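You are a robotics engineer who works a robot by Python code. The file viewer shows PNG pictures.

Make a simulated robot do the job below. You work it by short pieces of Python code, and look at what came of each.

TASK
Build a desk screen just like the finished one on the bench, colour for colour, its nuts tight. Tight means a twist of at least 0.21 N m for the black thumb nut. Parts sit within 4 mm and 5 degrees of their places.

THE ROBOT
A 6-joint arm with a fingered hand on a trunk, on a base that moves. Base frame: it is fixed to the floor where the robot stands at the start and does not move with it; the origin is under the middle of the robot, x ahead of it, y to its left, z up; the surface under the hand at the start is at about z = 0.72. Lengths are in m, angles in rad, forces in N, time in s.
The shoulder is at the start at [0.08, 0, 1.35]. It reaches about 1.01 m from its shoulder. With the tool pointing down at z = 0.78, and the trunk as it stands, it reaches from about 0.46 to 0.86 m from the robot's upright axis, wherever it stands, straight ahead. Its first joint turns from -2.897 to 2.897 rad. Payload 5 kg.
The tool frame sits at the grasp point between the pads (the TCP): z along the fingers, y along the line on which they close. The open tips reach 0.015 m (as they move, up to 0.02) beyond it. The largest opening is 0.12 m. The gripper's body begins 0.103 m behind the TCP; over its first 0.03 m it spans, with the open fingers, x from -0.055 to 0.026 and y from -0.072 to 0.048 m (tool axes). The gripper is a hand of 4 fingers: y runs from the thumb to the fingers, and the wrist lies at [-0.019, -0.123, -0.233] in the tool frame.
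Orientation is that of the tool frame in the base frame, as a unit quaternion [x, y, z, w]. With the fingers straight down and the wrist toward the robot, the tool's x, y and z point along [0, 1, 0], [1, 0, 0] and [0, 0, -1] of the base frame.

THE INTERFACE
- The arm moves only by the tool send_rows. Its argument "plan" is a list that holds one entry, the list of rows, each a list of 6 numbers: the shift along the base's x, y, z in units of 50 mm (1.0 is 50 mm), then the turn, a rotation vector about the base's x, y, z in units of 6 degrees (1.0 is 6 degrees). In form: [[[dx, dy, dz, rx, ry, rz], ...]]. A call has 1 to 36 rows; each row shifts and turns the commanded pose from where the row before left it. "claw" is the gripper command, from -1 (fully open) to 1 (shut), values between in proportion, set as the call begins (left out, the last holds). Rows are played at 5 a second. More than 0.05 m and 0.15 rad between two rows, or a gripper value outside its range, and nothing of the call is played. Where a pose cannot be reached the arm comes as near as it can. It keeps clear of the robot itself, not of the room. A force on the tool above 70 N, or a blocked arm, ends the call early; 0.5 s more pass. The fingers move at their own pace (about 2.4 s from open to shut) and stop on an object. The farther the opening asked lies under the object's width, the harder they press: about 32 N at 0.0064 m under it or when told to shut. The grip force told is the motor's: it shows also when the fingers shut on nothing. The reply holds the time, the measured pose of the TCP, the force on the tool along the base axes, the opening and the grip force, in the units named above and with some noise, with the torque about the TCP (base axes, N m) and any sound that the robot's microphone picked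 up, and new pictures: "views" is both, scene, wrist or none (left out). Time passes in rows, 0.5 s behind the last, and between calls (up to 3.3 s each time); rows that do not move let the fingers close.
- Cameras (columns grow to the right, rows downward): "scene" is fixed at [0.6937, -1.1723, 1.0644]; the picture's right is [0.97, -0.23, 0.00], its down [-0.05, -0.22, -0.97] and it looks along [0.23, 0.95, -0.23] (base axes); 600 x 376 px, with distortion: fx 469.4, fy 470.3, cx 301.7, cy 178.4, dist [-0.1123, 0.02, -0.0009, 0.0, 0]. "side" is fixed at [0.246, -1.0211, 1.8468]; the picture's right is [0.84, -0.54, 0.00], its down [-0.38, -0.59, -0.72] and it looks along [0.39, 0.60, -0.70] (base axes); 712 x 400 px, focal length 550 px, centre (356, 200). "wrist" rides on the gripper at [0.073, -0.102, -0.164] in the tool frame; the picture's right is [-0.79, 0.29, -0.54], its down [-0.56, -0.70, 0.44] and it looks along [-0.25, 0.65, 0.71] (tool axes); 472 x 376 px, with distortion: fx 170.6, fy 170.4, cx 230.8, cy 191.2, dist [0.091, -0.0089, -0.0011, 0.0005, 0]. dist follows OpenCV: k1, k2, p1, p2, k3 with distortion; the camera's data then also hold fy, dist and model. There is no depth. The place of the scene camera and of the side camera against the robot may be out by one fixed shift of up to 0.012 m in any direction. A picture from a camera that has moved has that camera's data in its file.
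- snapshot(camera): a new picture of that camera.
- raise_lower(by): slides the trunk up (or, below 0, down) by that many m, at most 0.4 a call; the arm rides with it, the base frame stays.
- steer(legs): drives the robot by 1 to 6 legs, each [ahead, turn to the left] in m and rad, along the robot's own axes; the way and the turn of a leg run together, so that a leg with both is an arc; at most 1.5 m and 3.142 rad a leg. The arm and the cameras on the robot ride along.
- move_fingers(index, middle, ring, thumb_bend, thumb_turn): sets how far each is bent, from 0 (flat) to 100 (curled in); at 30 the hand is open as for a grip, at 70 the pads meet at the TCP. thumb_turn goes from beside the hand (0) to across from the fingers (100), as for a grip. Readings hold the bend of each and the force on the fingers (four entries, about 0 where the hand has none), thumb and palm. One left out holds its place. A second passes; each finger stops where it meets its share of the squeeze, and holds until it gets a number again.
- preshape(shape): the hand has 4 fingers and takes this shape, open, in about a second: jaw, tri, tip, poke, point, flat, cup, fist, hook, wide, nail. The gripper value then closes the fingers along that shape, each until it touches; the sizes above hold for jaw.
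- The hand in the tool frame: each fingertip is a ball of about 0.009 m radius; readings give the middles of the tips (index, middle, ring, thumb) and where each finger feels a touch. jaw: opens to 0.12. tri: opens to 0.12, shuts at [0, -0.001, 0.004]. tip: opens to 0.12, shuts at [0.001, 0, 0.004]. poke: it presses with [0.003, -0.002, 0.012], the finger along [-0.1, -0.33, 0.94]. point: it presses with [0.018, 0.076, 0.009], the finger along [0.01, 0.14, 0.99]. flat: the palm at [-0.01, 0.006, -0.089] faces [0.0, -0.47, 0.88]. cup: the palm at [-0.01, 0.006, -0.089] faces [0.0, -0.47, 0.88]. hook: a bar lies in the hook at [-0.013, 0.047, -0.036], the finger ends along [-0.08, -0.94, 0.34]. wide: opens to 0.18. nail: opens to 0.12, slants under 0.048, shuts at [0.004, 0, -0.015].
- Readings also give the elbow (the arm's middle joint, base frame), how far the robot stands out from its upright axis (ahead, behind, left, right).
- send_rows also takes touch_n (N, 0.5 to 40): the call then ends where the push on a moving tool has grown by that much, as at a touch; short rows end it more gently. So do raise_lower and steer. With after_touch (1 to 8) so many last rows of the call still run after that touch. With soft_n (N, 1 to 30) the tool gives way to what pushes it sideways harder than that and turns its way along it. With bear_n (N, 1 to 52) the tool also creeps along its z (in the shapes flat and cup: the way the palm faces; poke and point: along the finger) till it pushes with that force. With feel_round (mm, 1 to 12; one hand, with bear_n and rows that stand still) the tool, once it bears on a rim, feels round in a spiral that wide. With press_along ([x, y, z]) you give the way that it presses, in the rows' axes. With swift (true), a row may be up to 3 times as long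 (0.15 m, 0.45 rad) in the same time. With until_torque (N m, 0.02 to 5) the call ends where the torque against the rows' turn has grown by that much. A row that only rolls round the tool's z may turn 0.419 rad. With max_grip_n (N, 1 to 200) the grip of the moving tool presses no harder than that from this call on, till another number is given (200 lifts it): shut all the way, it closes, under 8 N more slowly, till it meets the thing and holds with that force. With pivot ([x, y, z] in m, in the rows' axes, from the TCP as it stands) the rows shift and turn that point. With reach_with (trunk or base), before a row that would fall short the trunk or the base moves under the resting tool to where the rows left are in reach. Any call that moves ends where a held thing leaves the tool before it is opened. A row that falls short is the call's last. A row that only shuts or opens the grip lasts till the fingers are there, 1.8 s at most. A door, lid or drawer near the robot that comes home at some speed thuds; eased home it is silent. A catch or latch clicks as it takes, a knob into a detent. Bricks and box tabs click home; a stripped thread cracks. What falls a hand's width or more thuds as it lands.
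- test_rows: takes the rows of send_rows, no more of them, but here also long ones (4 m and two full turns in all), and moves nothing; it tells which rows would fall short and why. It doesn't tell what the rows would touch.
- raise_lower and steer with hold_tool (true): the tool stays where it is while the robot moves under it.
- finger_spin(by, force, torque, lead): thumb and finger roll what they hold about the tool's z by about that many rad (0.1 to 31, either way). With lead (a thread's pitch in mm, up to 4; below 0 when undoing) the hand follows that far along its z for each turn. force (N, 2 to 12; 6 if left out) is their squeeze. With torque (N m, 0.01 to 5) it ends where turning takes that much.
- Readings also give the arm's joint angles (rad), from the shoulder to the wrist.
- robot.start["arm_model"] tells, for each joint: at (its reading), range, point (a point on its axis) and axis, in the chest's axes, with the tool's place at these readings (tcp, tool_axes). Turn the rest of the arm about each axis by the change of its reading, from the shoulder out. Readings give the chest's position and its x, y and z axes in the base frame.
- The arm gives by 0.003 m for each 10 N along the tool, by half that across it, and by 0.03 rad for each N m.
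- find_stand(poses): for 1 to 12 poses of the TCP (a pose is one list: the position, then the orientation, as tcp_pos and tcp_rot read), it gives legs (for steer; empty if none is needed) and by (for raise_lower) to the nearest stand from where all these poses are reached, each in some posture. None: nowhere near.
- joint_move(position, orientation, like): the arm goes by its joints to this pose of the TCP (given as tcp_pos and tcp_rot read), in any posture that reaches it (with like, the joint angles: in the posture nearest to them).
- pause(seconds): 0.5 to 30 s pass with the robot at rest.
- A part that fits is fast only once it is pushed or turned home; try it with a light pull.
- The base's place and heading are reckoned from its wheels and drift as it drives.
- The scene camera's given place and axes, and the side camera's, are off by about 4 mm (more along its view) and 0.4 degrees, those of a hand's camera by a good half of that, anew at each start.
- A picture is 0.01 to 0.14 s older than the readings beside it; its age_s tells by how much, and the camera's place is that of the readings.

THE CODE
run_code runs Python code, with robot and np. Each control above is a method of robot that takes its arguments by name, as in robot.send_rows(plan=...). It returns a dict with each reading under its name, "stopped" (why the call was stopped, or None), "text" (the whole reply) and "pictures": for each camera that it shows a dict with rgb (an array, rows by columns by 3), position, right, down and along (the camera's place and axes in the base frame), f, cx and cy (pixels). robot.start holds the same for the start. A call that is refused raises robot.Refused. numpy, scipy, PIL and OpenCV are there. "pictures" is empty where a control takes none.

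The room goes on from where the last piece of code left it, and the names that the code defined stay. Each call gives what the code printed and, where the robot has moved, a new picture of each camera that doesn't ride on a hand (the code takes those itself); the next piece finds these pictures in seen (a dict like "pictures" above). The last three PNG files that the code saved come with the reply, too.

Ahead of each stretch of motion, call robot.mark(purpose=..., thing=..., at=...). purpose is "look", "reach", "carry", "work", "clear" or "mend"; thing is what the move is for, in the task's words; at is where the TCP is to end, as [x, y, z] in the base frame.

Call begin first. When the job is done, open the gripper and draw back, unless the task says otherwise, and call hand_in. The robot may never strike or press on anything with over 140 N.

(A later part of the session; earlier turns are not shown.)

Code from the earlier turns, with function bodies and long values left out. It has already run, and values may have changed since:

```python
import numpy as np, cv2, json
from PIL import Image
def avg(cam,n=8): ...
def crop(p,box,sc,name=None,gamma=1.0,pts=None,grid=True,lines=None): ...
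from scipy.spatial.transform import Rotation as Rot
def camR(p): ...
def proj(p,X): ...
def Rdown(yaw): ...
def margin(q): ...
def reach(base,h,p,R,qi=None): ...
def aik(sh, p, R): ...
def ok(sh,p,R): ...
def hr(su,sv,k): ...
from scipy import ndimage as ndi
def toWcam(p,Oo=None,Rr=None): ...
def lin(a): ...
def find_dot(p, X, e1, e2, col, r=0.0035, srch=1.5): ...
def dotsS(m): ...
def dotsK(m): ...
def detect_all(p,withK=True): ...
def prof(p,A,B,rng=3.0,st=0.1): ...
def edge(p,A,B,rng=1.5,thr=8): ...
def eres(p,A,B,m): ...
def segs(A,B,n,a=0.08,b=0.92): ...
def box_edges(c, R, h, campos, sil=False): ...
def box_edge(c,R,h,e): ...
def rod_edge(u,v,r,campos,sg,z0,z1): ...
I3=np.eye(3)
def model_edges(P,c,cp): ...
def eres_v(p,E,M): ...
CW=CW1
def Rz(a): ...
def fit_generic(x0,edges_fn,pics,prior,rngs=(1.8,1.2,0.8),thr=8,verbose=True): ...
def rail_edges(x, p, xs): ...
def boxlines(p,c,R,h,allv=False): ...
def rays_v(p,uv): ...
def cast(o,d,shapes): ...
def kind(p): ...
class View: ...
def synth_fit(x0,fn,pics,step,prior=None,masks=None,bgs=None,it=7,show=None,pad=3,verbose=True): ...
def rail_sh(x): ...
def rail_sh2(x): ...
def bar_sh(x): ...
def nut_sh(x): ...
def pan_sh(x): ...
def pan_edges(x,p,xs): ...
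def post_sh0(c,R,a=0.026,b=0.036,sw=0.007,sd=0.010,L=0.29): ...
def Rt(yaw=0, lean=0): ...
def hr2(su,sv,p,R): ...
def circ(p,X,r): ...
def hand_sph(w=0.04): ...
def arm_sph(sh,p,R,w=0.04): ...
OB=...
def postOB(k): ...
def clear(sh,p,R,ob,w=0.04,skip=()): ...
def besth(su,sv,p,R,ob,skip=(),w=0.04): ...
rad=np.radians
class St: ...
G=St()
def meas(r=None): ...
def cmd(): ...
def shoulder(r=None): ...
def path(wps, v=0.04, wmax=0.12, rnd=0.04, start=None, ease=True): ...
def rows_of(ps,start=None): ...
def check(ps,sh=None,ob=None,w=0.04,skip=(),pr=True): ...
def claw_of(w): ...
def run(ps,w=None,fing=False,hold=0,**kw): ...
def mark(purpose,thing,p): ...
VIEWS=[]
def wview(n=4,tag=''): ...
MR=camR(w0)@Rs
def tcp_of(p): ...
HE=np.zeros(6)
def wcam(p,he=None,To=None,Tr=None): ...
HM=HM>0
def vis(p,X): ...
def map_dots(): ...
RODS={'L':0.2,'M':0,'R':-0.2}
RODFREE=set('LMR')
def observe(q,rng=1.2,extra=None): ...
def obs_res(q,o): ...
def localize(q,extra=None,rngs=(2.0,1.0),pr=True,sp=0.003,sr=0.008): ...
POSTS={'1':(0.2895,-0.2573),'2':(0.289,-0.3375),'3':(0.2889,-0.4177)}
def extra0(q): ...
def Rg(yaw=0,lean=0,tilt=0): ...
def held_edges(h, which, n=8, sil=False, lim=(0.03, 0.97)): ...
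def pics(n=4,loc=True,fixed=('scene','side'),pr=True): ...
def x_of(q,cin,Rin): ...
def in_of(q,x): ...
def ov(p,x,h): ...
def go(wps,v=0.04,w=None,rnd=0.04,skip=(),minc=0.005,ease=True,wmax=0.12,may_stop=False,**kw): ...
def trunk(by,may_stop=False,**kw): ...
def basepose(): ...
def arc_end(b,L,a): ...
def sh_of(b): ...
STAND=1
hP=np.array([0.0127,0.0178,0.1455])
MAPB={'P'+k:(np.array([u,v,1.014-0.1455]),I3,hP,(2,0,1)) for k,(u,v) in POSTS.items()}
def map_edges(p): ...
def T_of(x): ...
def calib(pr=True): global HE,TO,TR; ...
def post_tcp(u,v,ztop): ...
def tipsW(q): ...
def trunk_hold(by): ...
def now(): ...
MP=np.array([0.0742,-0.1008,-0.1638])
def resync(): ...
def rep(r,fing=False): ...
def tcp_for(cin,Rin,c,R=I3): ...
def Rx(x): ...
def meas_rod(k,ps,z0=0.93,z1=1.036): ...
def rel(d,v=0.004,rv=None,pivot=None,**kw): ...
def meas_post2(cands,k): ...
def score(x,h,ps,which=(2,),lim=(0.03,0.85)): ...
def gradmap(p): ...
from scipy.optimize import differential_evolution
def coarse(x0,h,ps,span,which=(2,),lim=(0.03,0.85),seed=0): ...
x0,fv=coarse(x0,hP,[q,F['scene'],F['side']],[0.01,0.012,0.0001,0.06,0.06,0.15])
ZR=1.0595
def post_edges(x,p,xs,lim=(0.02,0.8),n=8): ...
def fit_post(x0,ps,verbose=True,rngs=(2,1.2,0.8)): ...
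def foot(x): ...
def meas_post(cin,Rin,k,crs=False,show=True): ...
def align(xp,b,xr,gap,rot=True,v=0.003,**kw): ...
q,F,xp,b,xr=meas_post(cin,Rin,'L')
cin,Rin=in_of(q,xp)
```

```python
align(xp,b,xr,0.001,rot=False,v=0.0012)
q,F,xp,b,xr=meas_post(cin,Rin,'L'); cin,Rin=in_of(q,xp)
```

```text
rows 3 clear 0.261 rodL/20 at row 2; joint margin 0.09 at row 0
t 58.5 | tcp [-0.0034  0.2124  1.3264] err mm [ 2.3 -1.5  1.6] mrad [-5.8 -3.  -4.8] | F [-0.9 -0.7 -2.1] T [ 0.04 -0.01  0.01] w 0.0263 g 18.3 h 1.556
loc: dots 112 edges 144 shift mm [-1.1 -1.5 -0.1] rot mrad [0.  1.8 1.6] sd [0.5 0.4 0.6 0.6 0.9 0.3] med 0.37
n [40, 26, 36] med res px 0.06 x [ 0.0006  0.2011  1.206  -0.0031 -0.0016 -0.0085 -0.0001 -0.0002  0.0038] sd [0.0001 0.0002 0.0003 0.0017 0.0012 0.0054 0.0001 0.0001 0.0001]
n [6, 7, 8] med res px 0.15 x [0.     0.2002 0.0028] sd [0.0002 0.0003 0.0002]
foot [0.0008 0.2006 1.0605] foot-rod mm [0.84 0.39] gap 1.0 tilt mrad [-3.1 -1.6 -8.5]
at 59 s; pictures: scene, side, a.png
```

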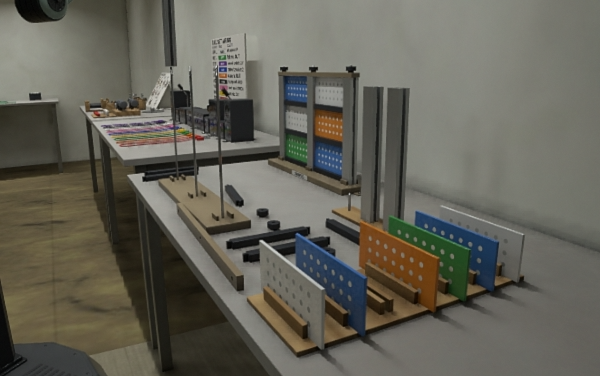

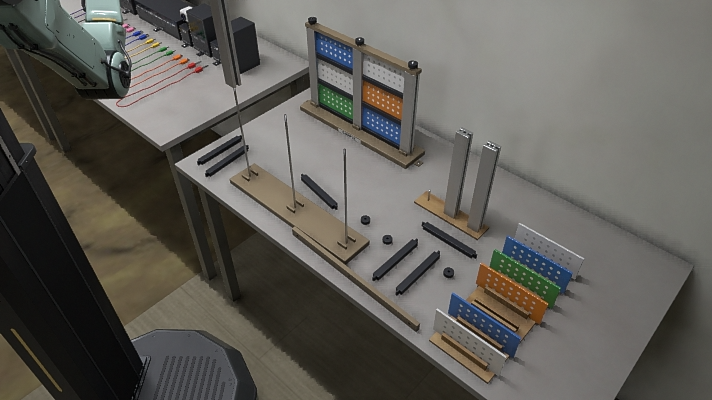

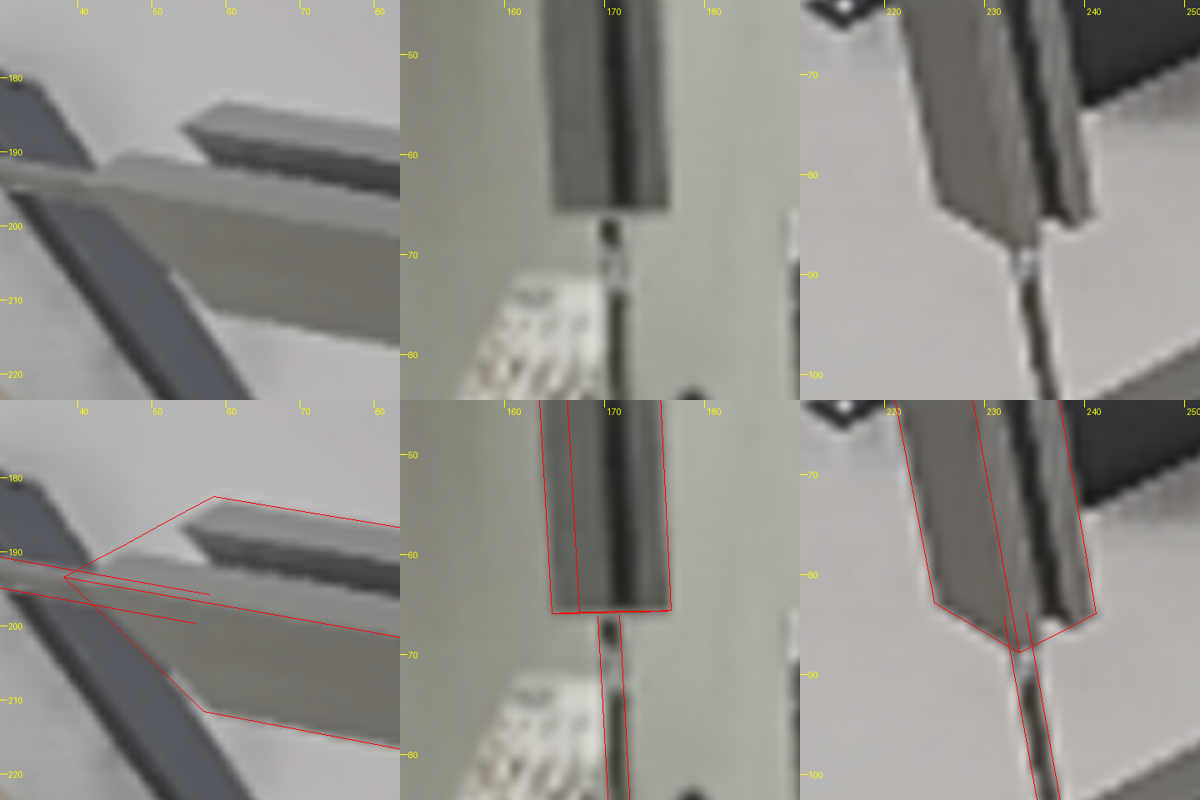

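```python
def pause(t=0.8): return rep(robot.pause(seconds=t))
pause(1.0)
q,F,xp,b,xr=meas_post(cin,Rin,'L',show=False); cin,Rin=in_of(q,xp)
print(q['age_s'],[robot.snapshot(camera=c)['pictures'][c]['age_s'] for c in('scene','side','wrist','wrist','wrist')])
```

```text
t 59.5 | tcp [-0.0035  0.2124  1.3264] err mm [ 2.2 -1.5  1.6] mrad [-6.  -3.2 -4.7] | F [ 0.1 -0.2 -2.2] T [ 0.04 -0.02  0.  ] w 0.0263 g 18.5 h 1.556
loc: dots 112 edges 145 shift mm [-1.3 -1.3 -0.3] rot mrad [-0.1  1.4  1.5] sd [0.5 0.4 0.6 0.6 0.9 0.3] med 0.36
n [42, 26, 34] med res px 0.06 x [ 0.0007  0.2005  1.2061 -0.0044 -0.0012 -0.0122 -0.     -0.0002  0.0038] sd [0.0001 0.0001 0.0003 0.0015 0.001  0.005  0.0001 0.0001 0.0001]
n [6, 7, 8] med res px 0.14 x [0.     0.2002 0.0028] sd [0.0002 0.0003 0.0002]
foot [0.0009 0.1999 1.0606] foot-rod mm [ 0.89 -0.33] gap 1.1 tilt mrad [ -4.4  -1.2 -12.2]
0.029 [0.084, 0.099, 0.029, 0.029, 0.029]
at 60 s; pictures: scene, side
```

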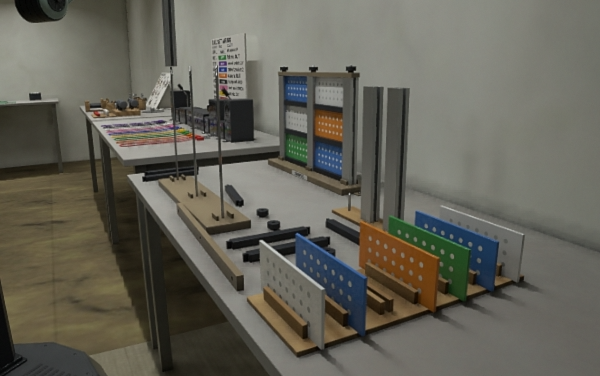

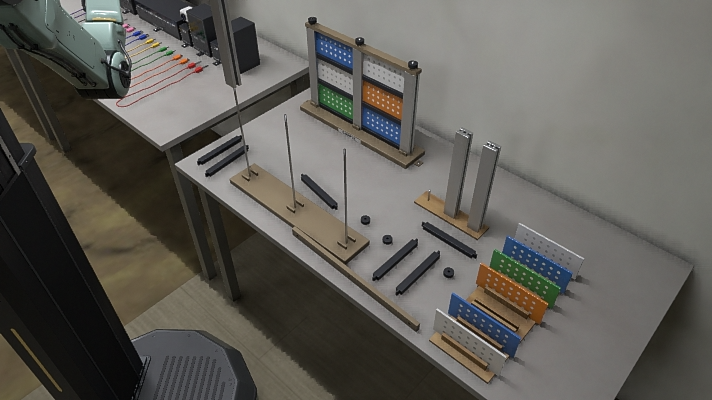

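```python
rel([-0.0007,0,0],v=0.002)
q,F,xp,b,xr=meas_post(cin,Rin,'L',show=False); cin,Rin=in_of(q,xp)
```

```text
rows 1 clear 0.261 rodL/20 at row 0; joint margin 0.09 at row 0
t 60.0 | tcp [-0.0059  0.213   1.3255] err mm [ 0.5 -0.9  0.7] mrad [-5.5 -2.1 -3.1] | F [-0.3  0.7 -2.3] T [ 0.02 -0.05  0.05] w 0.0263 g 18.6 h 1.556
loc: dots 112 edges 147 shift mm [ 0.1 -0.6  0.6] rot mrad [-0.9  0.1 -0.3] sd [0.5 0.4 0.6 0.6 0.9 0.3] med 0.36
n [42, 27, 35] med res px 0.07 x [-0.0003  0.2015  1.2063 -0.0038 -0.0011 -0.0157  0.     -0.0003  0.0038] sd [0.0001 0.0001 0.0002 0.0015 0.001  0.0052 0.0001 0.0001 0.0001]
n [6, 7, 8] med res px 0.16 x [0.     0.2001 0.0029] sd [0.0002 0.0003 0.0002]
foot [-0.0002  0.2009  1.0608] foot-rod mm [-0.19  0.87] gap 1.3 tilt mrad [ -3.8  -1.1 -15.7]
at 60 s; pictures: scene, side
```

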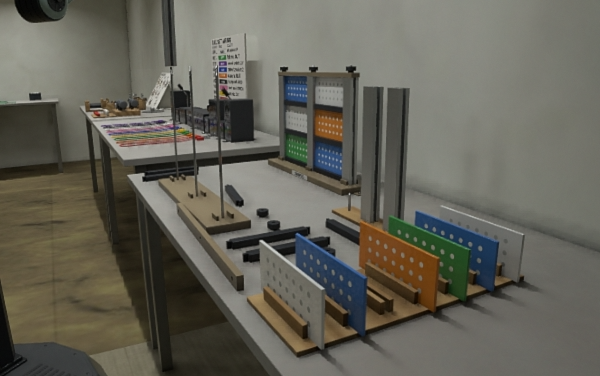

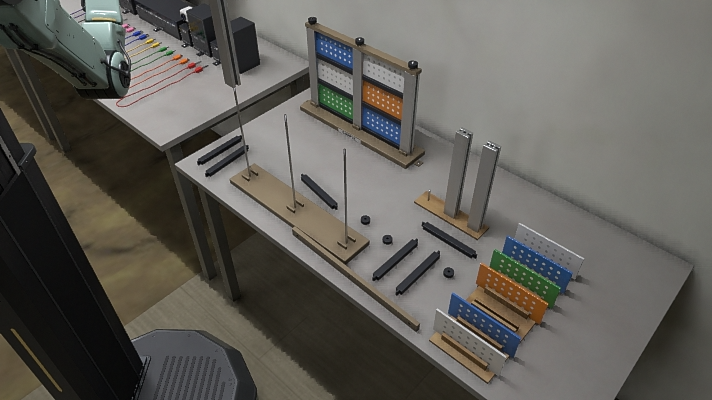

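```python
mark('work','post',post_tcp(0,0.2,1.0274))
c,R=cmd()
ps=[(c+[0.0001,-0.0006,-z],R) for z in(0.0003,0.001,0.002,0.003,0.004)]
r=run(ps,hold=2,fing=True)
q,F,xp,b,xr=meas_post(cin,Rin,'L'); cin,Rin=in_of(q,xp)
```

```text
t 61.5 | tcp [-0.0069  0.212   1.3213] err mm [-0.6 -1.4  0.5] mrad [-6.8 -2.6 -4.1] | F [-0.3  0.2 -2.2] T [ 0.03 -0.03 -0.03] w 0.0263 g 18.9 h 1.556
   ff [11.5, 7.2, 0.0, 0.0, 18.7, 0.0] tips [[0.0112, 0.0237, 0.0081], [-0.0132, 0.0232, 0.0083], [-0.0332, -0.0037, -0.0782], [0.0007, -0.0149, 0.0052]]
   >> touch: [[0.0109, 0.0172, 0.0069], [-0.0128, 0.0162, 0.0078], -, [-0.0001, -0.0087, 0.0061]]
loc: dots 112 edges 142 shift mm [-0.6 -1.8  0.6] rot mrad [0.7 0.2 1. ] sd [0.5 0.4 0.6 0.6 0.9 0.3] med 0.35
n [43, 27, 36] med res px 0.06 x [-0.0016  0.1999  1.2013 -0.003  -0.007  -0.0098 -0.0001 -0.0001  0.0038] sd [0.0001 0.0001 0.0002 0.0014 0.0011 0.0047 0.0001 0.0001 0.0001]
n [7, 8, 8] med res px 0.18 x [-0.      0.2002  0.0029] sd [0.0002 0.0003 0.0001]
foot [-0.0005  0.1995  1.0558] foot-rod mm [-0.51 -0.68] gap -3.7 tilt mrad [-3.  -7.  -9.8]
at 62 s; pictures: scene, side, a.png
```

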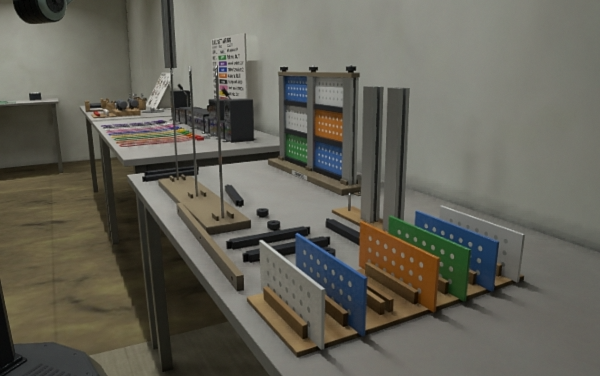

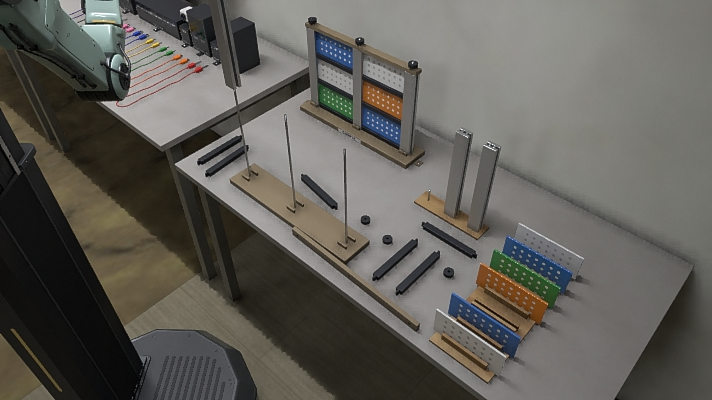

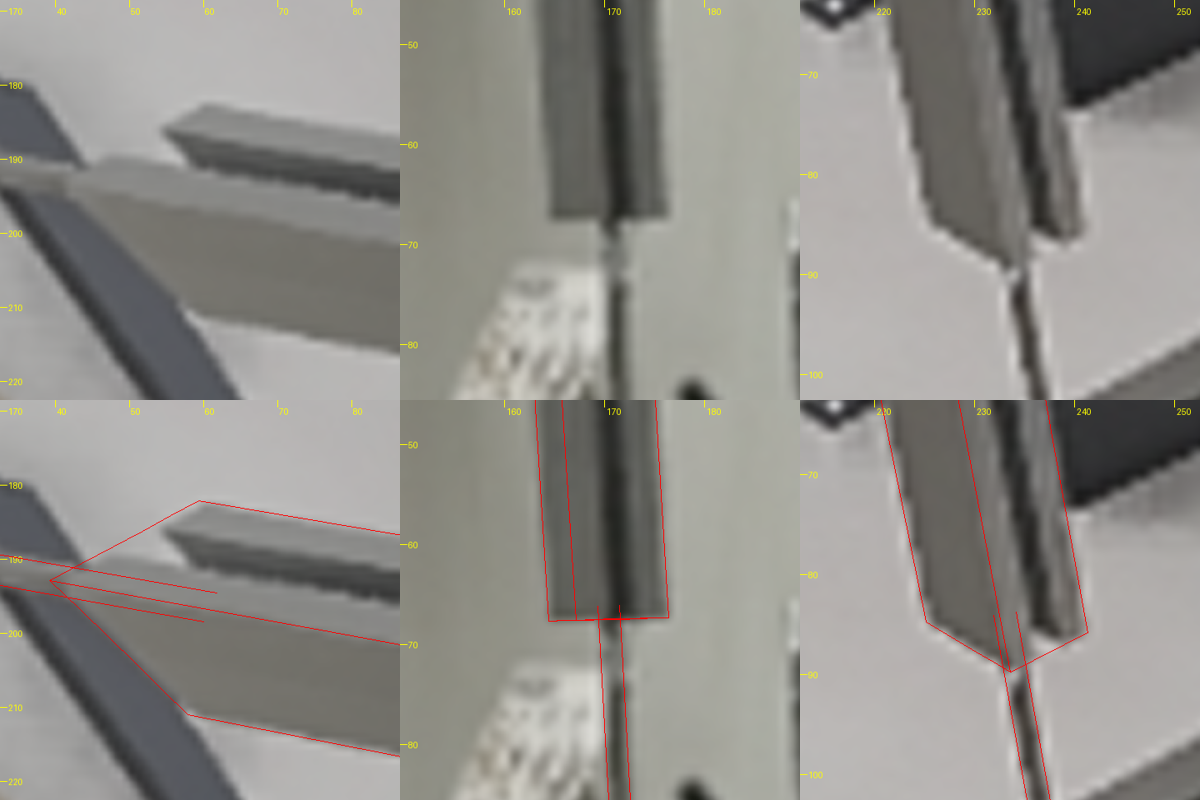

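```python
c,R=cmd()
ps=[(c+[du,0,-z],R) for du,z in((0.0003,0.003),(0.001,0.008),(0.0018,0.017),(0.0022,0.03),(0.0022,0.048),(0.0022,0.068),(0.0022,0.085),(0.0022,0.095))]
r=run(ps); assert not r['stopped'] and r['wrist_force'][2]<1.5
trunk(-0.205)
cin_b=cin.copy()
q,F=pics(); xp=fit_post(x_of(q,cin,Rin),[q,F['scene'],F['side']],rngs=(3,2,1.2)); print(foot(xp),xp[:3]+Rx(xp)[:,2]*0.1455)
crop(F['scene'],(140,40,220,200),6,'a.png',0.7,lines=ov(F['scene'],xp,hP))
crop(q,(0,110,320,330),4,'b.png')
```

```text
t 63.7 | tcp [-0.0052  0.2128  1.2263] err mm [-1.1 -0.5  0.5] mrad [-6.1 -4.4 -3.3] | F [ 0.1  0.5 -1.9] T [-0.    0.06  0.02] w 0.0258 g 19.1 h 1.556
t 66.7 | tcp [-0.0063  0.213   1.02  ] err mm [-2.2 -0.3 -0.8] mrad [-6.3 -3.5 -3.1] | F [ 2.2  0.1 -2.1] T [-0.   -0.01  0.02] w 0.0258 g 19.1 h 1.353
loc: dots 101 edges 106 shift mm [-1.  -2.2  0.5] rot mrad [-0.4  0.   1.2] sd [0.3 0.2 0.5 0.6 0.8 0.3] med 0.27
n [37, 35, 39] med res px 0.07 x [-0.0008  0.2002  0.9008  0.0006  0.0007 -0.0137 -0.0001 -0.0001  0.0037] sd [0.0001 0.0001 0.0004 0.0014 0.001  0.0052 0.0001 0.0001 0.0001]
[-0.0009  0.2003  0.7553] [-0.0007  0.2002  1.0463]
at 67 s; pictures: scene, side, a.png, b.png
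```

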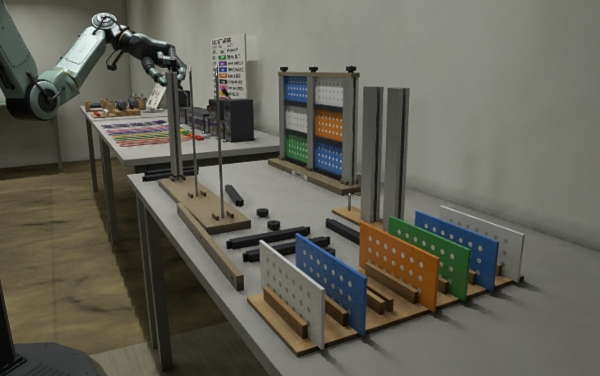

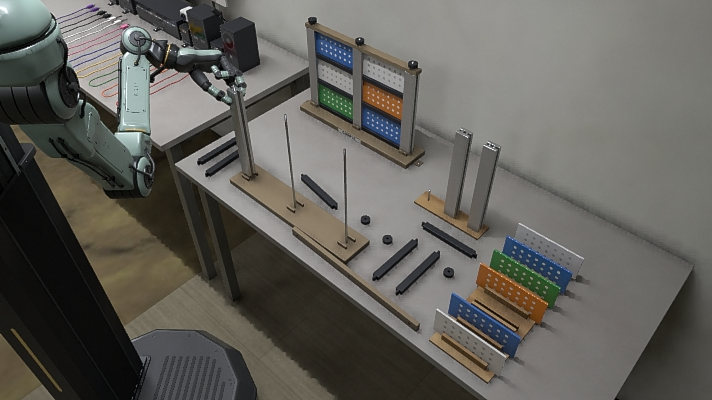

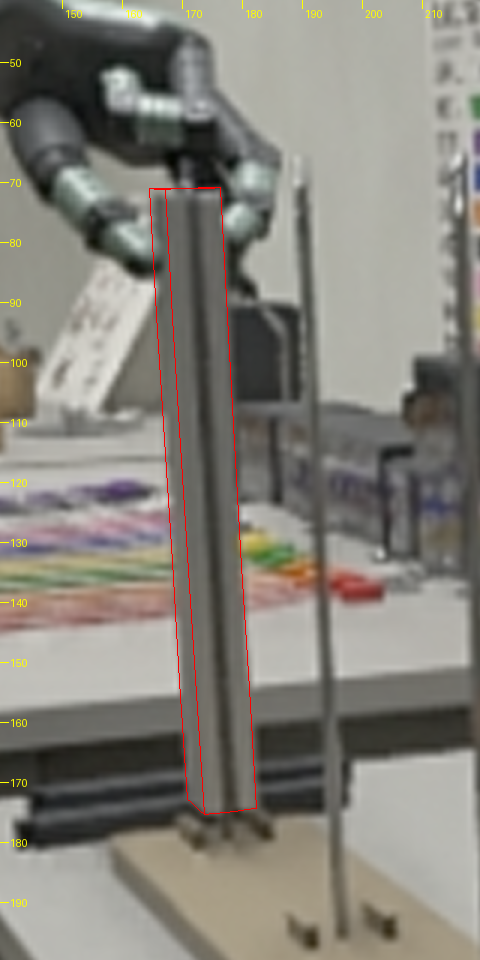

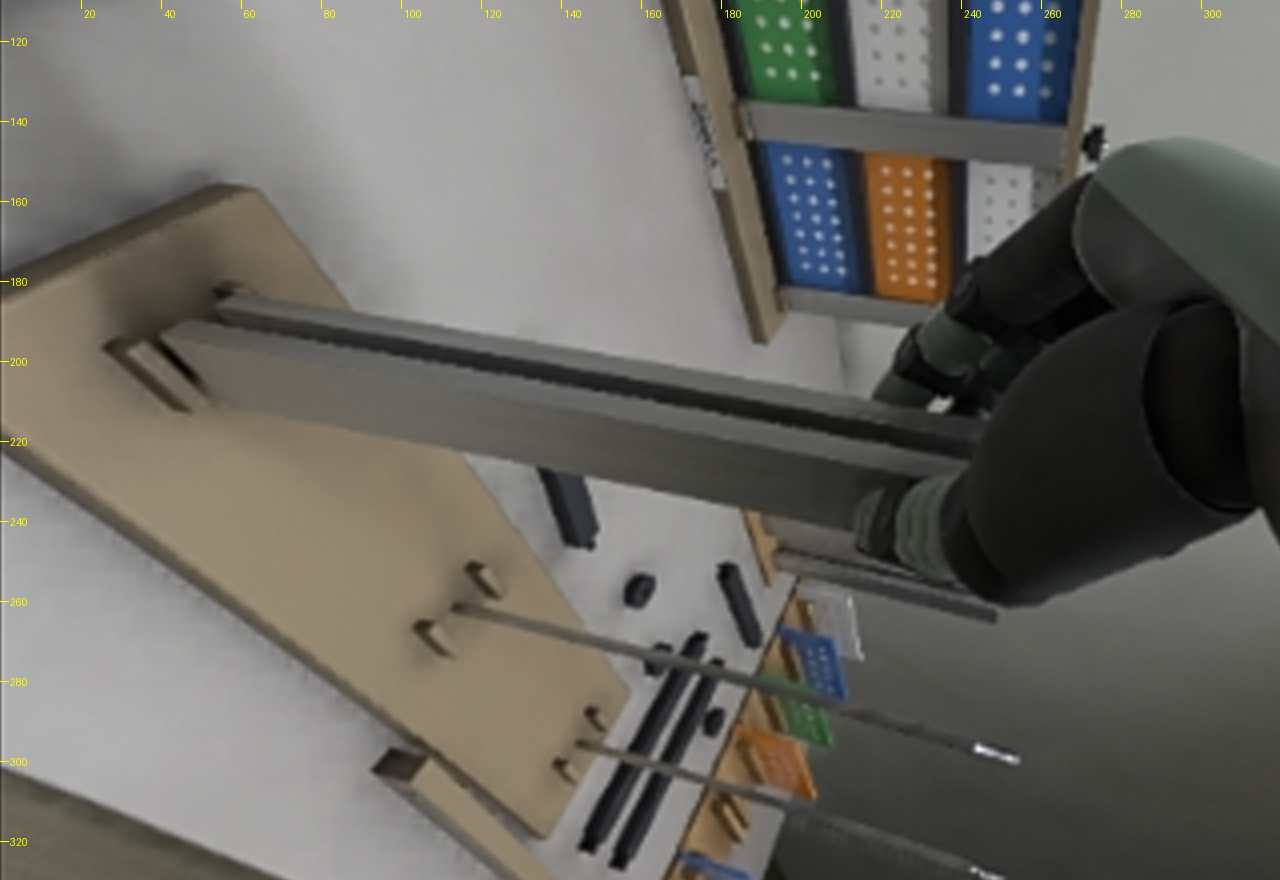

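```python
c,R=cmd(); Q=Rz(0.013); pv=np.array([0,0.2,0])-G.now[0]; pv[2]=0; d=pv-Q@pv+[0.0015,0,0]
ps=[(c+d+[0,0,-z],Q@R) for z in(0.002,0.006,0.009,0.012,0.015,0.017,0.019,0.021,0.023)]
r=run(ps,touch_n=5)
q,F=pics(); xp=fit_post(x_of(q,*in_of(dict(tp=c,tR=R),xp)),[q,F['scene'],F['side']],rngs=(3,2,1.2)); print(foot(xp),xp[:3]+Rx(xp)[:,2]*0.1455)
crop(F['scene'],(155,155,200,195),16,'a.png',0.7)
```

```text
t 68.9 | tcp [-0.0049  0.2123  1.0037] err mm [0. 0. 0.] mrad [0. 0. 0.] | F [-1.   0.4 -1.4] T [0.04 0.04 0.  ] w 0.0258 g 19.1 h 1.352
   >> stopped in row 8: the force on the tool changed by as much as was asked; the commanded pose now lies on the row's line, as far along as the tool got
loc: dots 93 edges 92 shift mm [-1.7 -1.6 -0.7] rot mrad [-0.1 -0.8  1.3] sd [0.2 0.2 0.6 0.6 0.9 0.3] med 0.29
n [35, 33, 39] med res px 0.07 x [ 0.0002  0.2002  0.8831  0.0007 -0.0007 -0.0028 -0.     -0.0002  0.0038] sd [0.0001 0.0001 0.0003 0.0013 0.0011 0.0052 0.0001 0.0001 0.0001]
[0.0003 0.2003 0.7376] [0.0001 0.2001 1.0286]
at 69 s; pictures: scene, side, a.png
```

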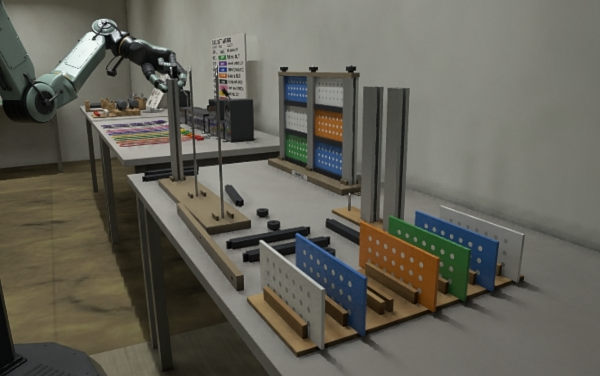

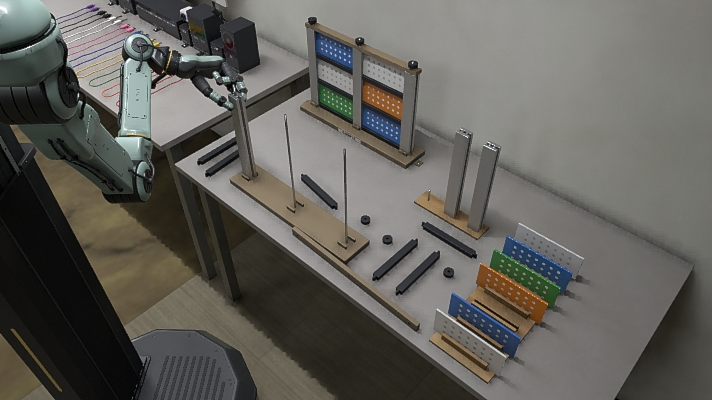

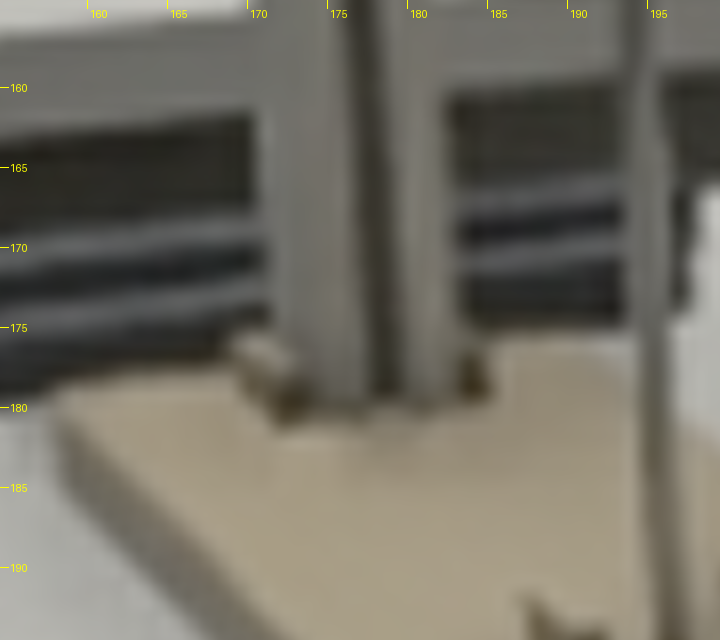

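```python
RODFREE.discard('L'); OB['pL']=postOB('L'); MAPB['pL']=(np.array([0,0.2,0.883]),I3,hP,(2,))
calib()
mark('clear','post',cmd()[0]+[0,0.01,0.09])
r=run([],w=0.05,hold=2,max_grip_n=200,fing=True)
RP=Rt(0,rad(48)); pg=post_tcp(*POSTS['2'],1.014)
c,R=cmd()
wps=[(c+[0,0.008,0.095],R),((0.06,0.10,1.115),RP),(pg+[-0.04,0.04,0.12],RP),(pg+[0,0,0.065],RP),(pg+[0,0,0.01],RP)]
ps=path(wps,rnd=0.03); check(ps[3:],w=0.05,skip=['P2']); print(clear(shoulder(),pg,RP,OB,0.04,skip=['P2']))
print(robot.test_rows(plan=[rows_of(ps)])['text'].split('\n')[0])
```

```text
HE [-0.3 -0.7 -0.7 -1.4 -2.  -0.4] T 1 [ 0.9 -4.5  0.1  0.1 -0.3 -5.1] chi [1.7 1.7 2.6 1.7 2.6 2. ]
t 70.8 | tcp [-0.0051  0.2103  1.0027] err mm [ 0.6 -0.8 -1. ] mrad [ 0.9 -1.8  0.2] | F [0.3 0.1 0. ] T [ 0.01 -0.01  0.01] w 0.0492 g 0.1 h 1.353
   ff [0.0, 0.0, 0.0, 0.1, 0.0, 0.1] tips [[0.0111, 0.034, 0.005], [-0.0121, 0.0356, 0.004], [-0.0336, -0.0082, -0.0653], [0.0, -0.0349, 0.0039]]
rows 19 clear 0.048 rodM/36 at row 11; joint margin 0.13 at row 0
(np.float64(0.04983117202400374), np.float64(0.24290708394057492), 'rodR/32')
every row is in reach
at 71 s; pictures: scene, side
```

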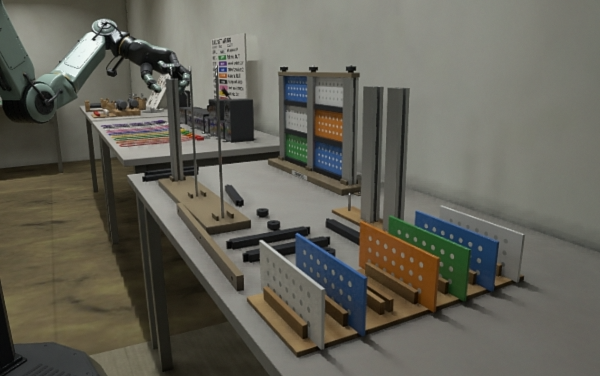

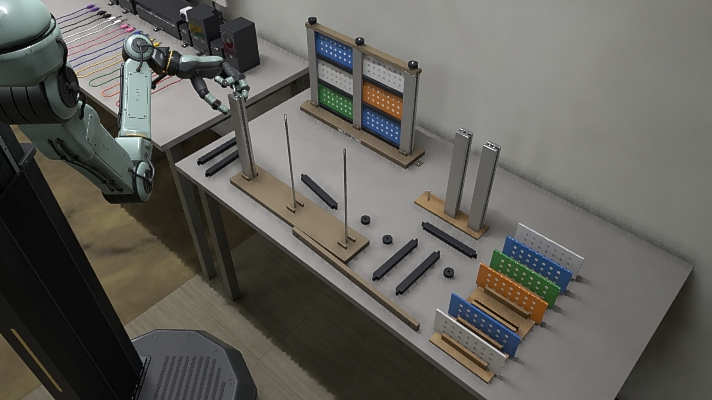

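```python
def pics(n=4,loc=True,fixed=('scene','side'),pr=False):
    pw=wview(n); q=wcam(pw)
    if loc:
        q,o=localize(q,pr=pr,sp=0.0015,sr=0.003); VIEWS.append((dict(pw,rgb=None),o,STAND))
        q['tR']=camR(q).T@MR@Rot.from_rotvec(HE[3:]).as_matrix().T; q['tp']=q['position']-q['tR']@(MP+HE[:3])
    F={c:dict(CW[c],rgb=avg(c,2)['rgb']) for c in fixed}
    return q,F
mark('reach','post',pg)
r=run(ps); assert not r['stopped']
q,F=pics(pr=True); print(q['tp']-pg,Rot.from_matrix(q['tR']@RP.T).as_rotvec())
def correct_to(q,p,R,**kw):
    return rel(np.array(p)-q['tp'],rv=Rot.from_matrix(R@q['tR'].T).as_rotvec(),**kw)
tips=tipsW(q)
crop(q,(20,110,320,330),4,'a.png',lines=[circ(q,t,0.009) for t in tips[[0,1,3]]]+boxlines(q,*MAPB['P2'][:3]))
```

```text
t 75.7 | tcp [ 0.2923 -0.3305  0.9909] err mm [ 2.6  0.  -0.1] mrad [ 3.5 -1.2 -2.2] | F [-0.4  0.   0.6] T [ 0.01 -0.02 -0.  ] w 0.0495 g 0.0 h 1.353
loc: dots 12 edges 41 shift mm [-0.1 -1.1 -0.8] rot mrad [ 0.2 -5.2 -2.3] sd [0.7 0.7 1.1 2.2 2.1 0.7] med 0.51
[ 0.0023 -0.0013  0.0096] [ 0.0037 -0.0064 -0.0045]
at 76 s; pictures: scene, side, a.png
```

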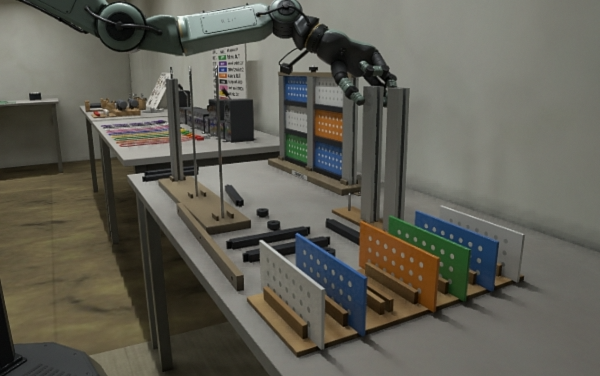

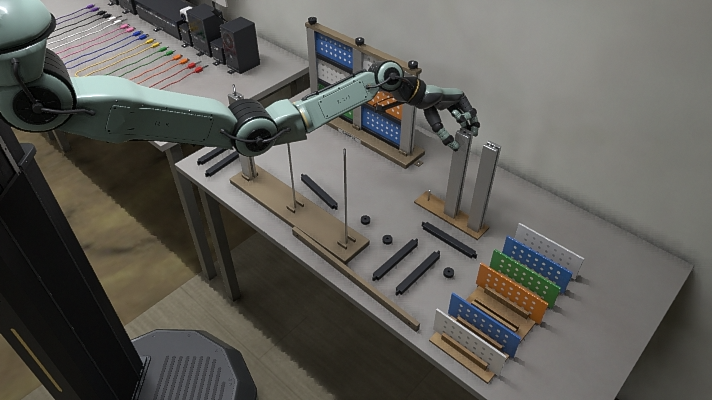

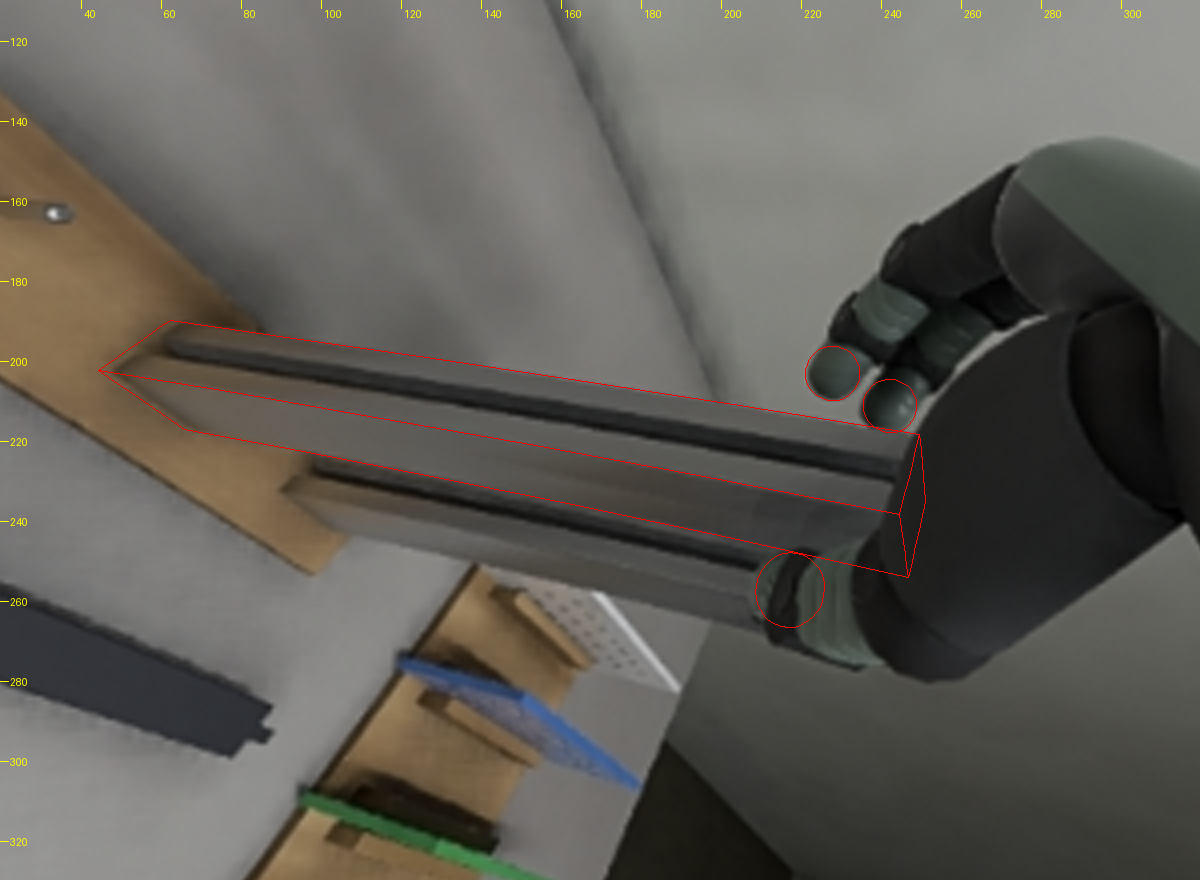

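```python
correct_to(q,pg-[0,0,0.002],RP,v=0.005,skip=['P2'])
r=run([],w=0.0205,hold=4,fing=True)
```

```text
rows 3 clear 0.049 rodR/32 at row 2; joint margin 0.25 at row 2
t 76.7 | tcp [ 0.2899 -0.3302  0.9777] err mm [ 2.5 -1.1 -1.7] mrad [ 1.1 -4.4  2.6] | F [ 0.3 -0.1 -0. ] T [ 0.01 -0.01  0.01] w 0.0495 g 0.1 h 1.353
t 78.8 | tcp [ 0.2898 -0.3303  0.9777] err mm [ 2.4 -1.2 -1.7] mrad [ 1.6 -4.7  2.2] | F [0.2 0.  0.1] T [-0.    0.03  0.01] w 0.0232 g 13.2 h 1.353
   ff [5.1, 5.7, 0.1, 0.1, 10.9, 0.1] tips [[0.0112, 0.0193, 0.0041], [-0.0121, 0.0188, 0.0038], [-0.0328, -0.0059, -0.0773], [0.0, -0.0211, 0.0036]]
   >> touch: [[0.0107, 0.0126, 0.004], [-0.0111, 0.0125, 0.004], -, [0.0006, -0.0128, 0.0025]]
at 79 s; pictures: scene, side
```

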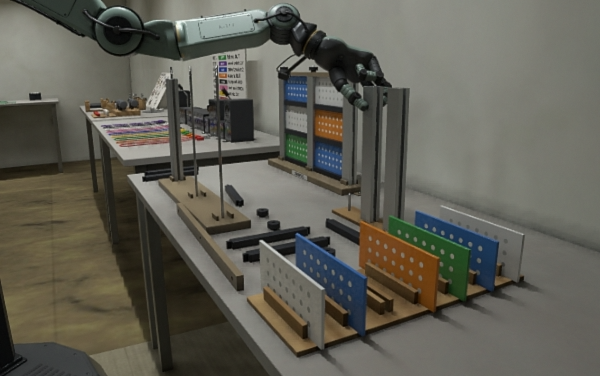

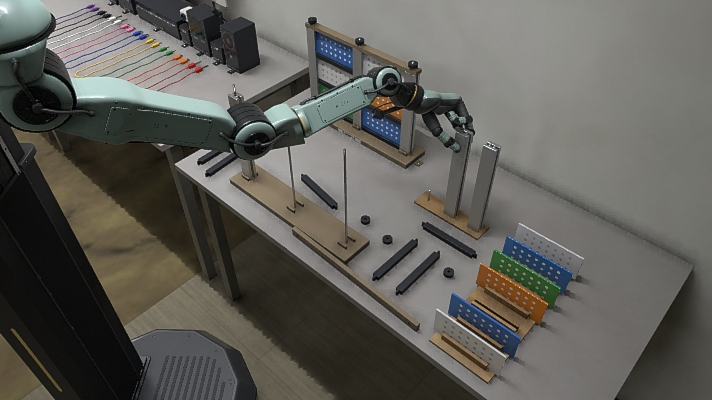

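```python
r=run([],w=0.017,hold=2,fing=True)
q,F=pics(); cin,Rin=in_of(q,np.array([*POSTS['2'],1.014-0.1455,0,0,0]))
del MAPB['P2'],OB['P2']
mark('carry','post',post_tcp(0,0,1.0286))
trunk(G.r['trunk travel left (down, up)'][1]-0.002)
q,F=pics(); ps_=[q,F['scene'],F['side']]
x0,_=coarse(x_of(q,cin,Rin),hP,ps_,[0.004,0.004,0.0001,0.03,0.03,0.04]); xp=fit_post(x0,ps_); cin,Rin=in_of(q,xp)
def carry_post(k,q,cin,Rin,via):
    pt,Rt_=tcp_for(cin,Rin,(0,RODS[k],ZR+0.004+0.1455)); resync()
    wps=[(via,Rt_),(pt+[0.06,-0.03,0.035],Rt_),(pt+[0,0,0.025],Rt_),(pt,Rt_)]
    go(wps,rnd=0.03,v=0.035,fing=True)
carry_post('M',q,cin,Rin,(0.22,-0.24,1.30))
q,F,xp,b,xr=meas_post(cin,Rin,'M',crs=True); cin,Rin=in_of(q,xp)
```

```text
t 79.7 | tcp [ 0.2899 -0.3303  0.9777] err mm [ 2.6 -1.1 -1.7] mrad [ 1.5 -4.7  2.2] | F [ 0.  -0.2  0.4] T [ 0.    0.01 -0.03] w 0.0208 g 23.4 h 1.353
   ff [12.6, 12.5, 0.0, 0.1, 25.0, 0.0] tips [[0.0112, 0.0193, 0.0041], [-0.0103, 0.0185, 0.0044], [-0.0326, -0.0046, -0.0768], [0.0012, -0.0197, 0.003]]
   >> touch: [[0.011, 0.0127, 0.0035], [-0.0109, 0.0123, 0.0037], -, [-0.0004, -0.0125, 0.0027]]
t 82.7 | tcp [ 0.2897 -0.3285  1.1844] err mm [ 2.3  0.7 -1.1] mrad [ 2.1 -4.4  2.3] | F [ 0.3  0.7 -1.7] T [ 0.01  0.01 -0.  ] w 0.0212 g 21.9 h 1.557
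n [31, 36, 41] med res px 0.07 x [ 0.2905 -0.3376  1.0763 -0.001  -0.007  -0.0063 -0.     -0.0001  0.0038] sd [0.0001 0.0001 0.0003 0.0011 0.0009 0.0051 0.0001 0.0001 0.0001]
rows 17 clear 0.200 P3/20 at row 0; joint margin 0.10 at row 14
t 86.7 | tcp [-0.0009  0.0087  1.3154] err mm [-0.4  0.7  0.3] mrad [ 4.   7.3 -1.6] | F [-1.  -0.5 -1.7] T [0.03 0.   0.02] w 0.0213 g 20.9 h 1.557
   ff [9.6, 10.2, 0.1, 0.1, 19.7, 0.0] tips [[0.0115, 0.0187, 0.0045], [-0.011, 0.0186, 0.0028], [-0.0326, -0.0046, -0.0768], [-0.0001, -0.0202, 0.0033]]
   >> touch: [[0.0105, 0.0122, 0.0038], [-0.0109, 0.013, 0.0042], -, [-0.0005, -0.0132, 0.0028]]
n [41, 23, 42] med res px 0.07 x [-0.0031  0.0024  1.2093  0.0042  0.0212 -0.0058 -0.     -0.0002  0.0038] sd [0.0001 0.0001 0.0002 0.0012 0.0008 0.004  0.0001 0.0001 0.0001]
n [10, 9, 10] med res px 0.09 x [-0.      0.0001  0.0027] sd [0.0001 0.0002 0.0001]
foot [-0.0062  0.003   1.0638] foot-rod mm [-6.2   2.91] gap 4.3 tilt mrad [ 4.2 21.2 -5.8]
at 87 s; pictures: scene, side, a.png
```

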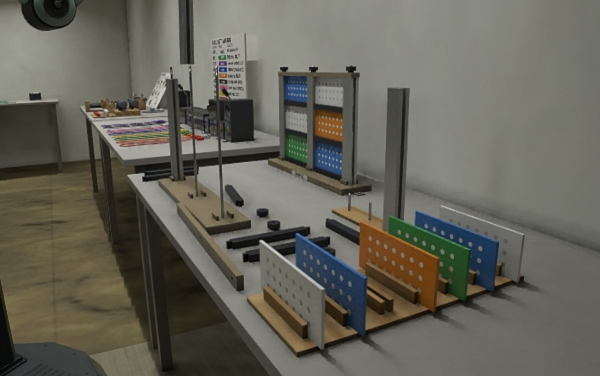

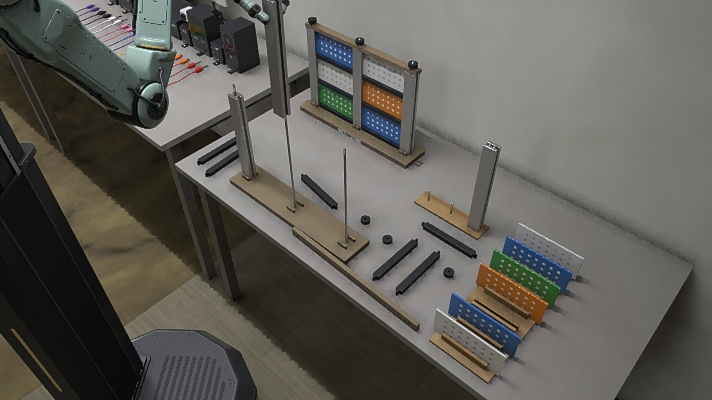

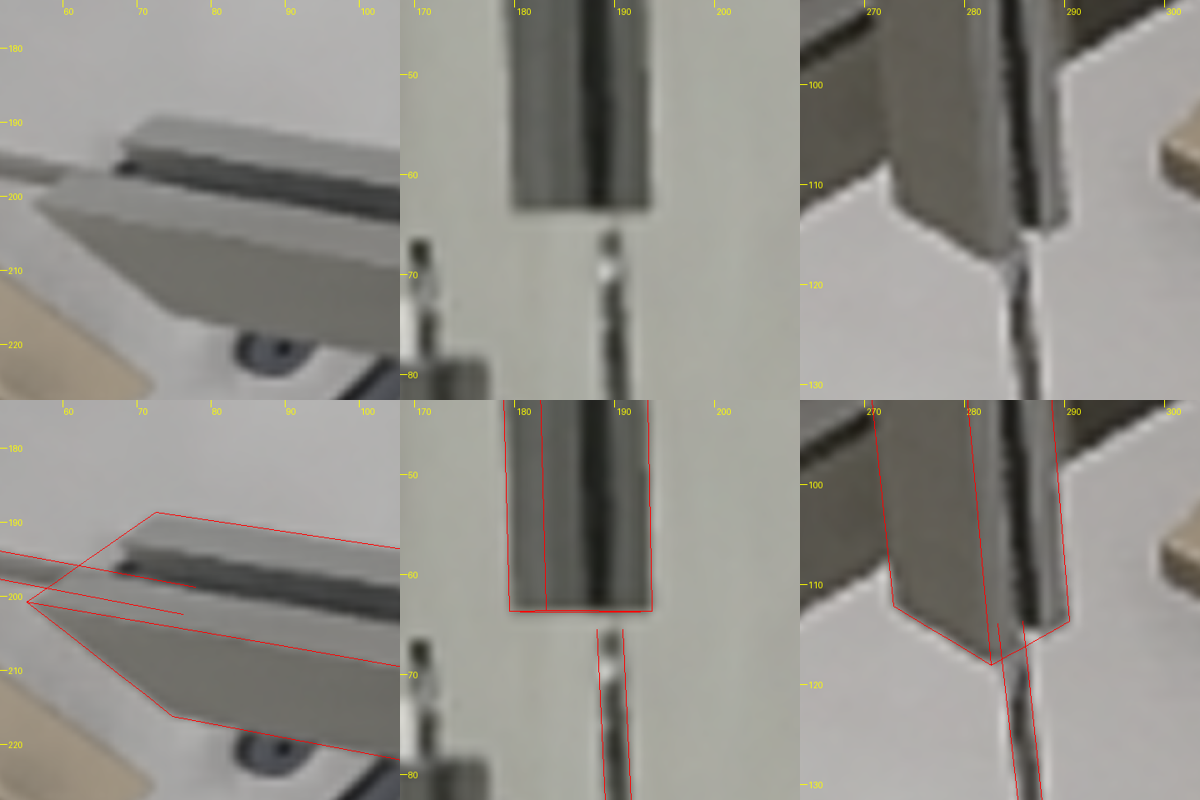

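```python
def thread_post(k,tol=0.0006,nmax=4):
    global q,F,xp,b,xr,cin,Rin
    for i in range(nmax):
        e=b[:2]-xr[:2]
        if np.abs(e).max()<tol*(1.6 if i>1 else 1) and b[2]-ZR<0.0026: break
        g=0.002 if np.abs(e).max()>0.002 else 0.0012
        rel(np.r_[-e*(1 if np.abs(e).max()>0.002 else 0.8),ZR+g-b[2]],v=0.0025,hold=1)
        q,F,xp,b,xr=meas_post(cin,Rin,k,crs=True,show=False); cin,Rin=in_of(q,xp)
    else:
        if np.abs(b[:2]-xr[:2]).max()>tol*1.6: print('not aligned'); return False
    mark('work','post',post_tcp(0,RODS[k],1.0286))
    e=np.r_[(xr[:2]-b[:2])*0.6,0]; c,R=cmd(); g=b[2]-ZR
    r=run([(c+e+[0,0,-z],R) for z in np.linspace(0.0003,g+0.003,5)],hold=2,fing=True)
    q,F,xp,b,xr=meas_post(cin,Rin,k,crs=True); cin,Rin=in_of(q,xp)
    return b[2]<ZR-0.001 and r['mean force'][2]<-1.0
print(thread_post('M'))
```

```text
rows 3 clear 0.249 rodM/20 at row 2; joint margin 0.12 at row 0
t 87.9 | tcp [0.0044 0.0048 1.313 ] err mm [-1.3 -0.3  0.3] mrad [ 3.6  7.5 -2.2] | F [ 0.4 -0.9 -1.4] T [ 0.04 -0.   -0.02] w 0.0213 g 20.2 h 1.557
n [39, 25, 43] med res px 0.07 x [ 0.0023 -0.0014  1.2051  0.0055  0.0214 -0.0038 -0.     -0.0002  0.0038] sd [0.0001 0.0001 0.0002 0.0015 0.001  0.0044 0.0001 0.0001 0.0001]
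n [10, 9, 10] med res px 0.05 x [-0.      0.0001  0.0027] sd [0.0001 0.0002 0.0001]
foot [-0.0008 -0.0006  1.0596] foot-rod mm [-0.74 -0.66] gap 0.1 tilt mrad [ 5.5 21.4 -3.8]
rows 1 clear 0.251 rodM/20 at row 0; joint margin 0.13 at row 0
t 88.5 | tcp [0.0056 0.0049 1.3127] err mm [-0.6 -0.8 -1.1] mrad [ 5.   7.  -1.7] | F [ 0.2  0.3 -1.1] T [ 0.04  0.04 -0.02] w 0.0213 g 21.1 h 1.557
n [40, 24, 43] med res px 0.06 x [ 0.0036 -0.0018  1.2067  0.0028  0.016  -0.0077 -0.     -0.0003  0.0038] sd [0.0001 0.0001 0.0002 0.0013 0.0008 0.0041 0.0001 0.0001 0.0001]
n [10, 9, 10] med res px 0.08 x [-0.0001  0.0001  0.0028] sd [0.0001 0.0002 0.0001]
foot [ 0.0013 -0.0014  1.0612] foot-rod mm [ 1.31 -1.45] gap 1.7 tilt mrad [ 2.8 16.  -7.7]
rows 1 clear 0.250 rodM/20 at row 0; joint margin 0.13 at row 0
t 89.0 | tcp [0.0034 0.0065 1.3126] err mm [-1.8 -0.3 -0.7] mrad [ 4.8  5.7 -1.3] | F [ 0.6  0.4 -2. ] T [ 0.01 -0.    0.01] w 0.0213 g 21.5 h 1.557
n [40, 23, 43] med res px 0.08 x [ 0.0026 -0.0015  1.2058  0.0048  0.016  -0.0096  0.     -0.0002  0.0038] sd [0.0001 0.0001 0.0005 0.0013 0.0008 0.0042 0.0001 0.0001 0.0001]
n [10, 9, 10] med res px 0.09 x [-0.0001  0.      0.0027] sd [0.0001 0.0002 0.0001]
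foot [ 0.0003 -0.0008  1.0603] foot-rod mm [ 0.31 -0.83] gap 0.8 tilt mrad [ 4.8 16.  -9.6]
t 90.5 | tcp [0.0038 0.0068 1.3086] err mm [-1.2 -0.5 -0.8] mrad [4.2 7.6 0.9] | F [-0.1 -0.1 -1.9] T [ 0.04 -0.04  0.04] w 0.0213 g 21.3 h 1.557
   ff [9.1, 9.5, 0.0, 0.0, 18.5, 0.0] tips [[0.0115, 0.0187, 0.0045], [-0.011, 0.0186, 0.0028], [-0.0326, -0.0046, -0.0768], [-0.0001, -0.0202, 0.0033]]
   >> touch: [[0.0107, 0.0135, 0.0035], [-0.0108, 0.0119, 0.0031], -, [0.0002, -0.0137, 0.0039]]
n [40, 24, 43] med res px 0.07 x [ 0.0022 -0.0002  1.2019  0.0038  0.0157 -0.0078 -0.     -0.0002  0.0038] sd [0.0001 0.0001 0.0004 0.0014 0.0009 0.0042 0.0001 0.0001 0.0001]
n [10, 9, 10] med res px 0.09 x [-0.      0.0001  0.0028] sd [0.0001 0.0002 0.0001]
foot [-0.0001  0.0003  1.0564] foot-rod mm [-0.08  0.26] gap -3.1 tilt mrad [ 3.8 15.7 -7.8]
True
at 91 s; pictures: scene, side, a.png
```

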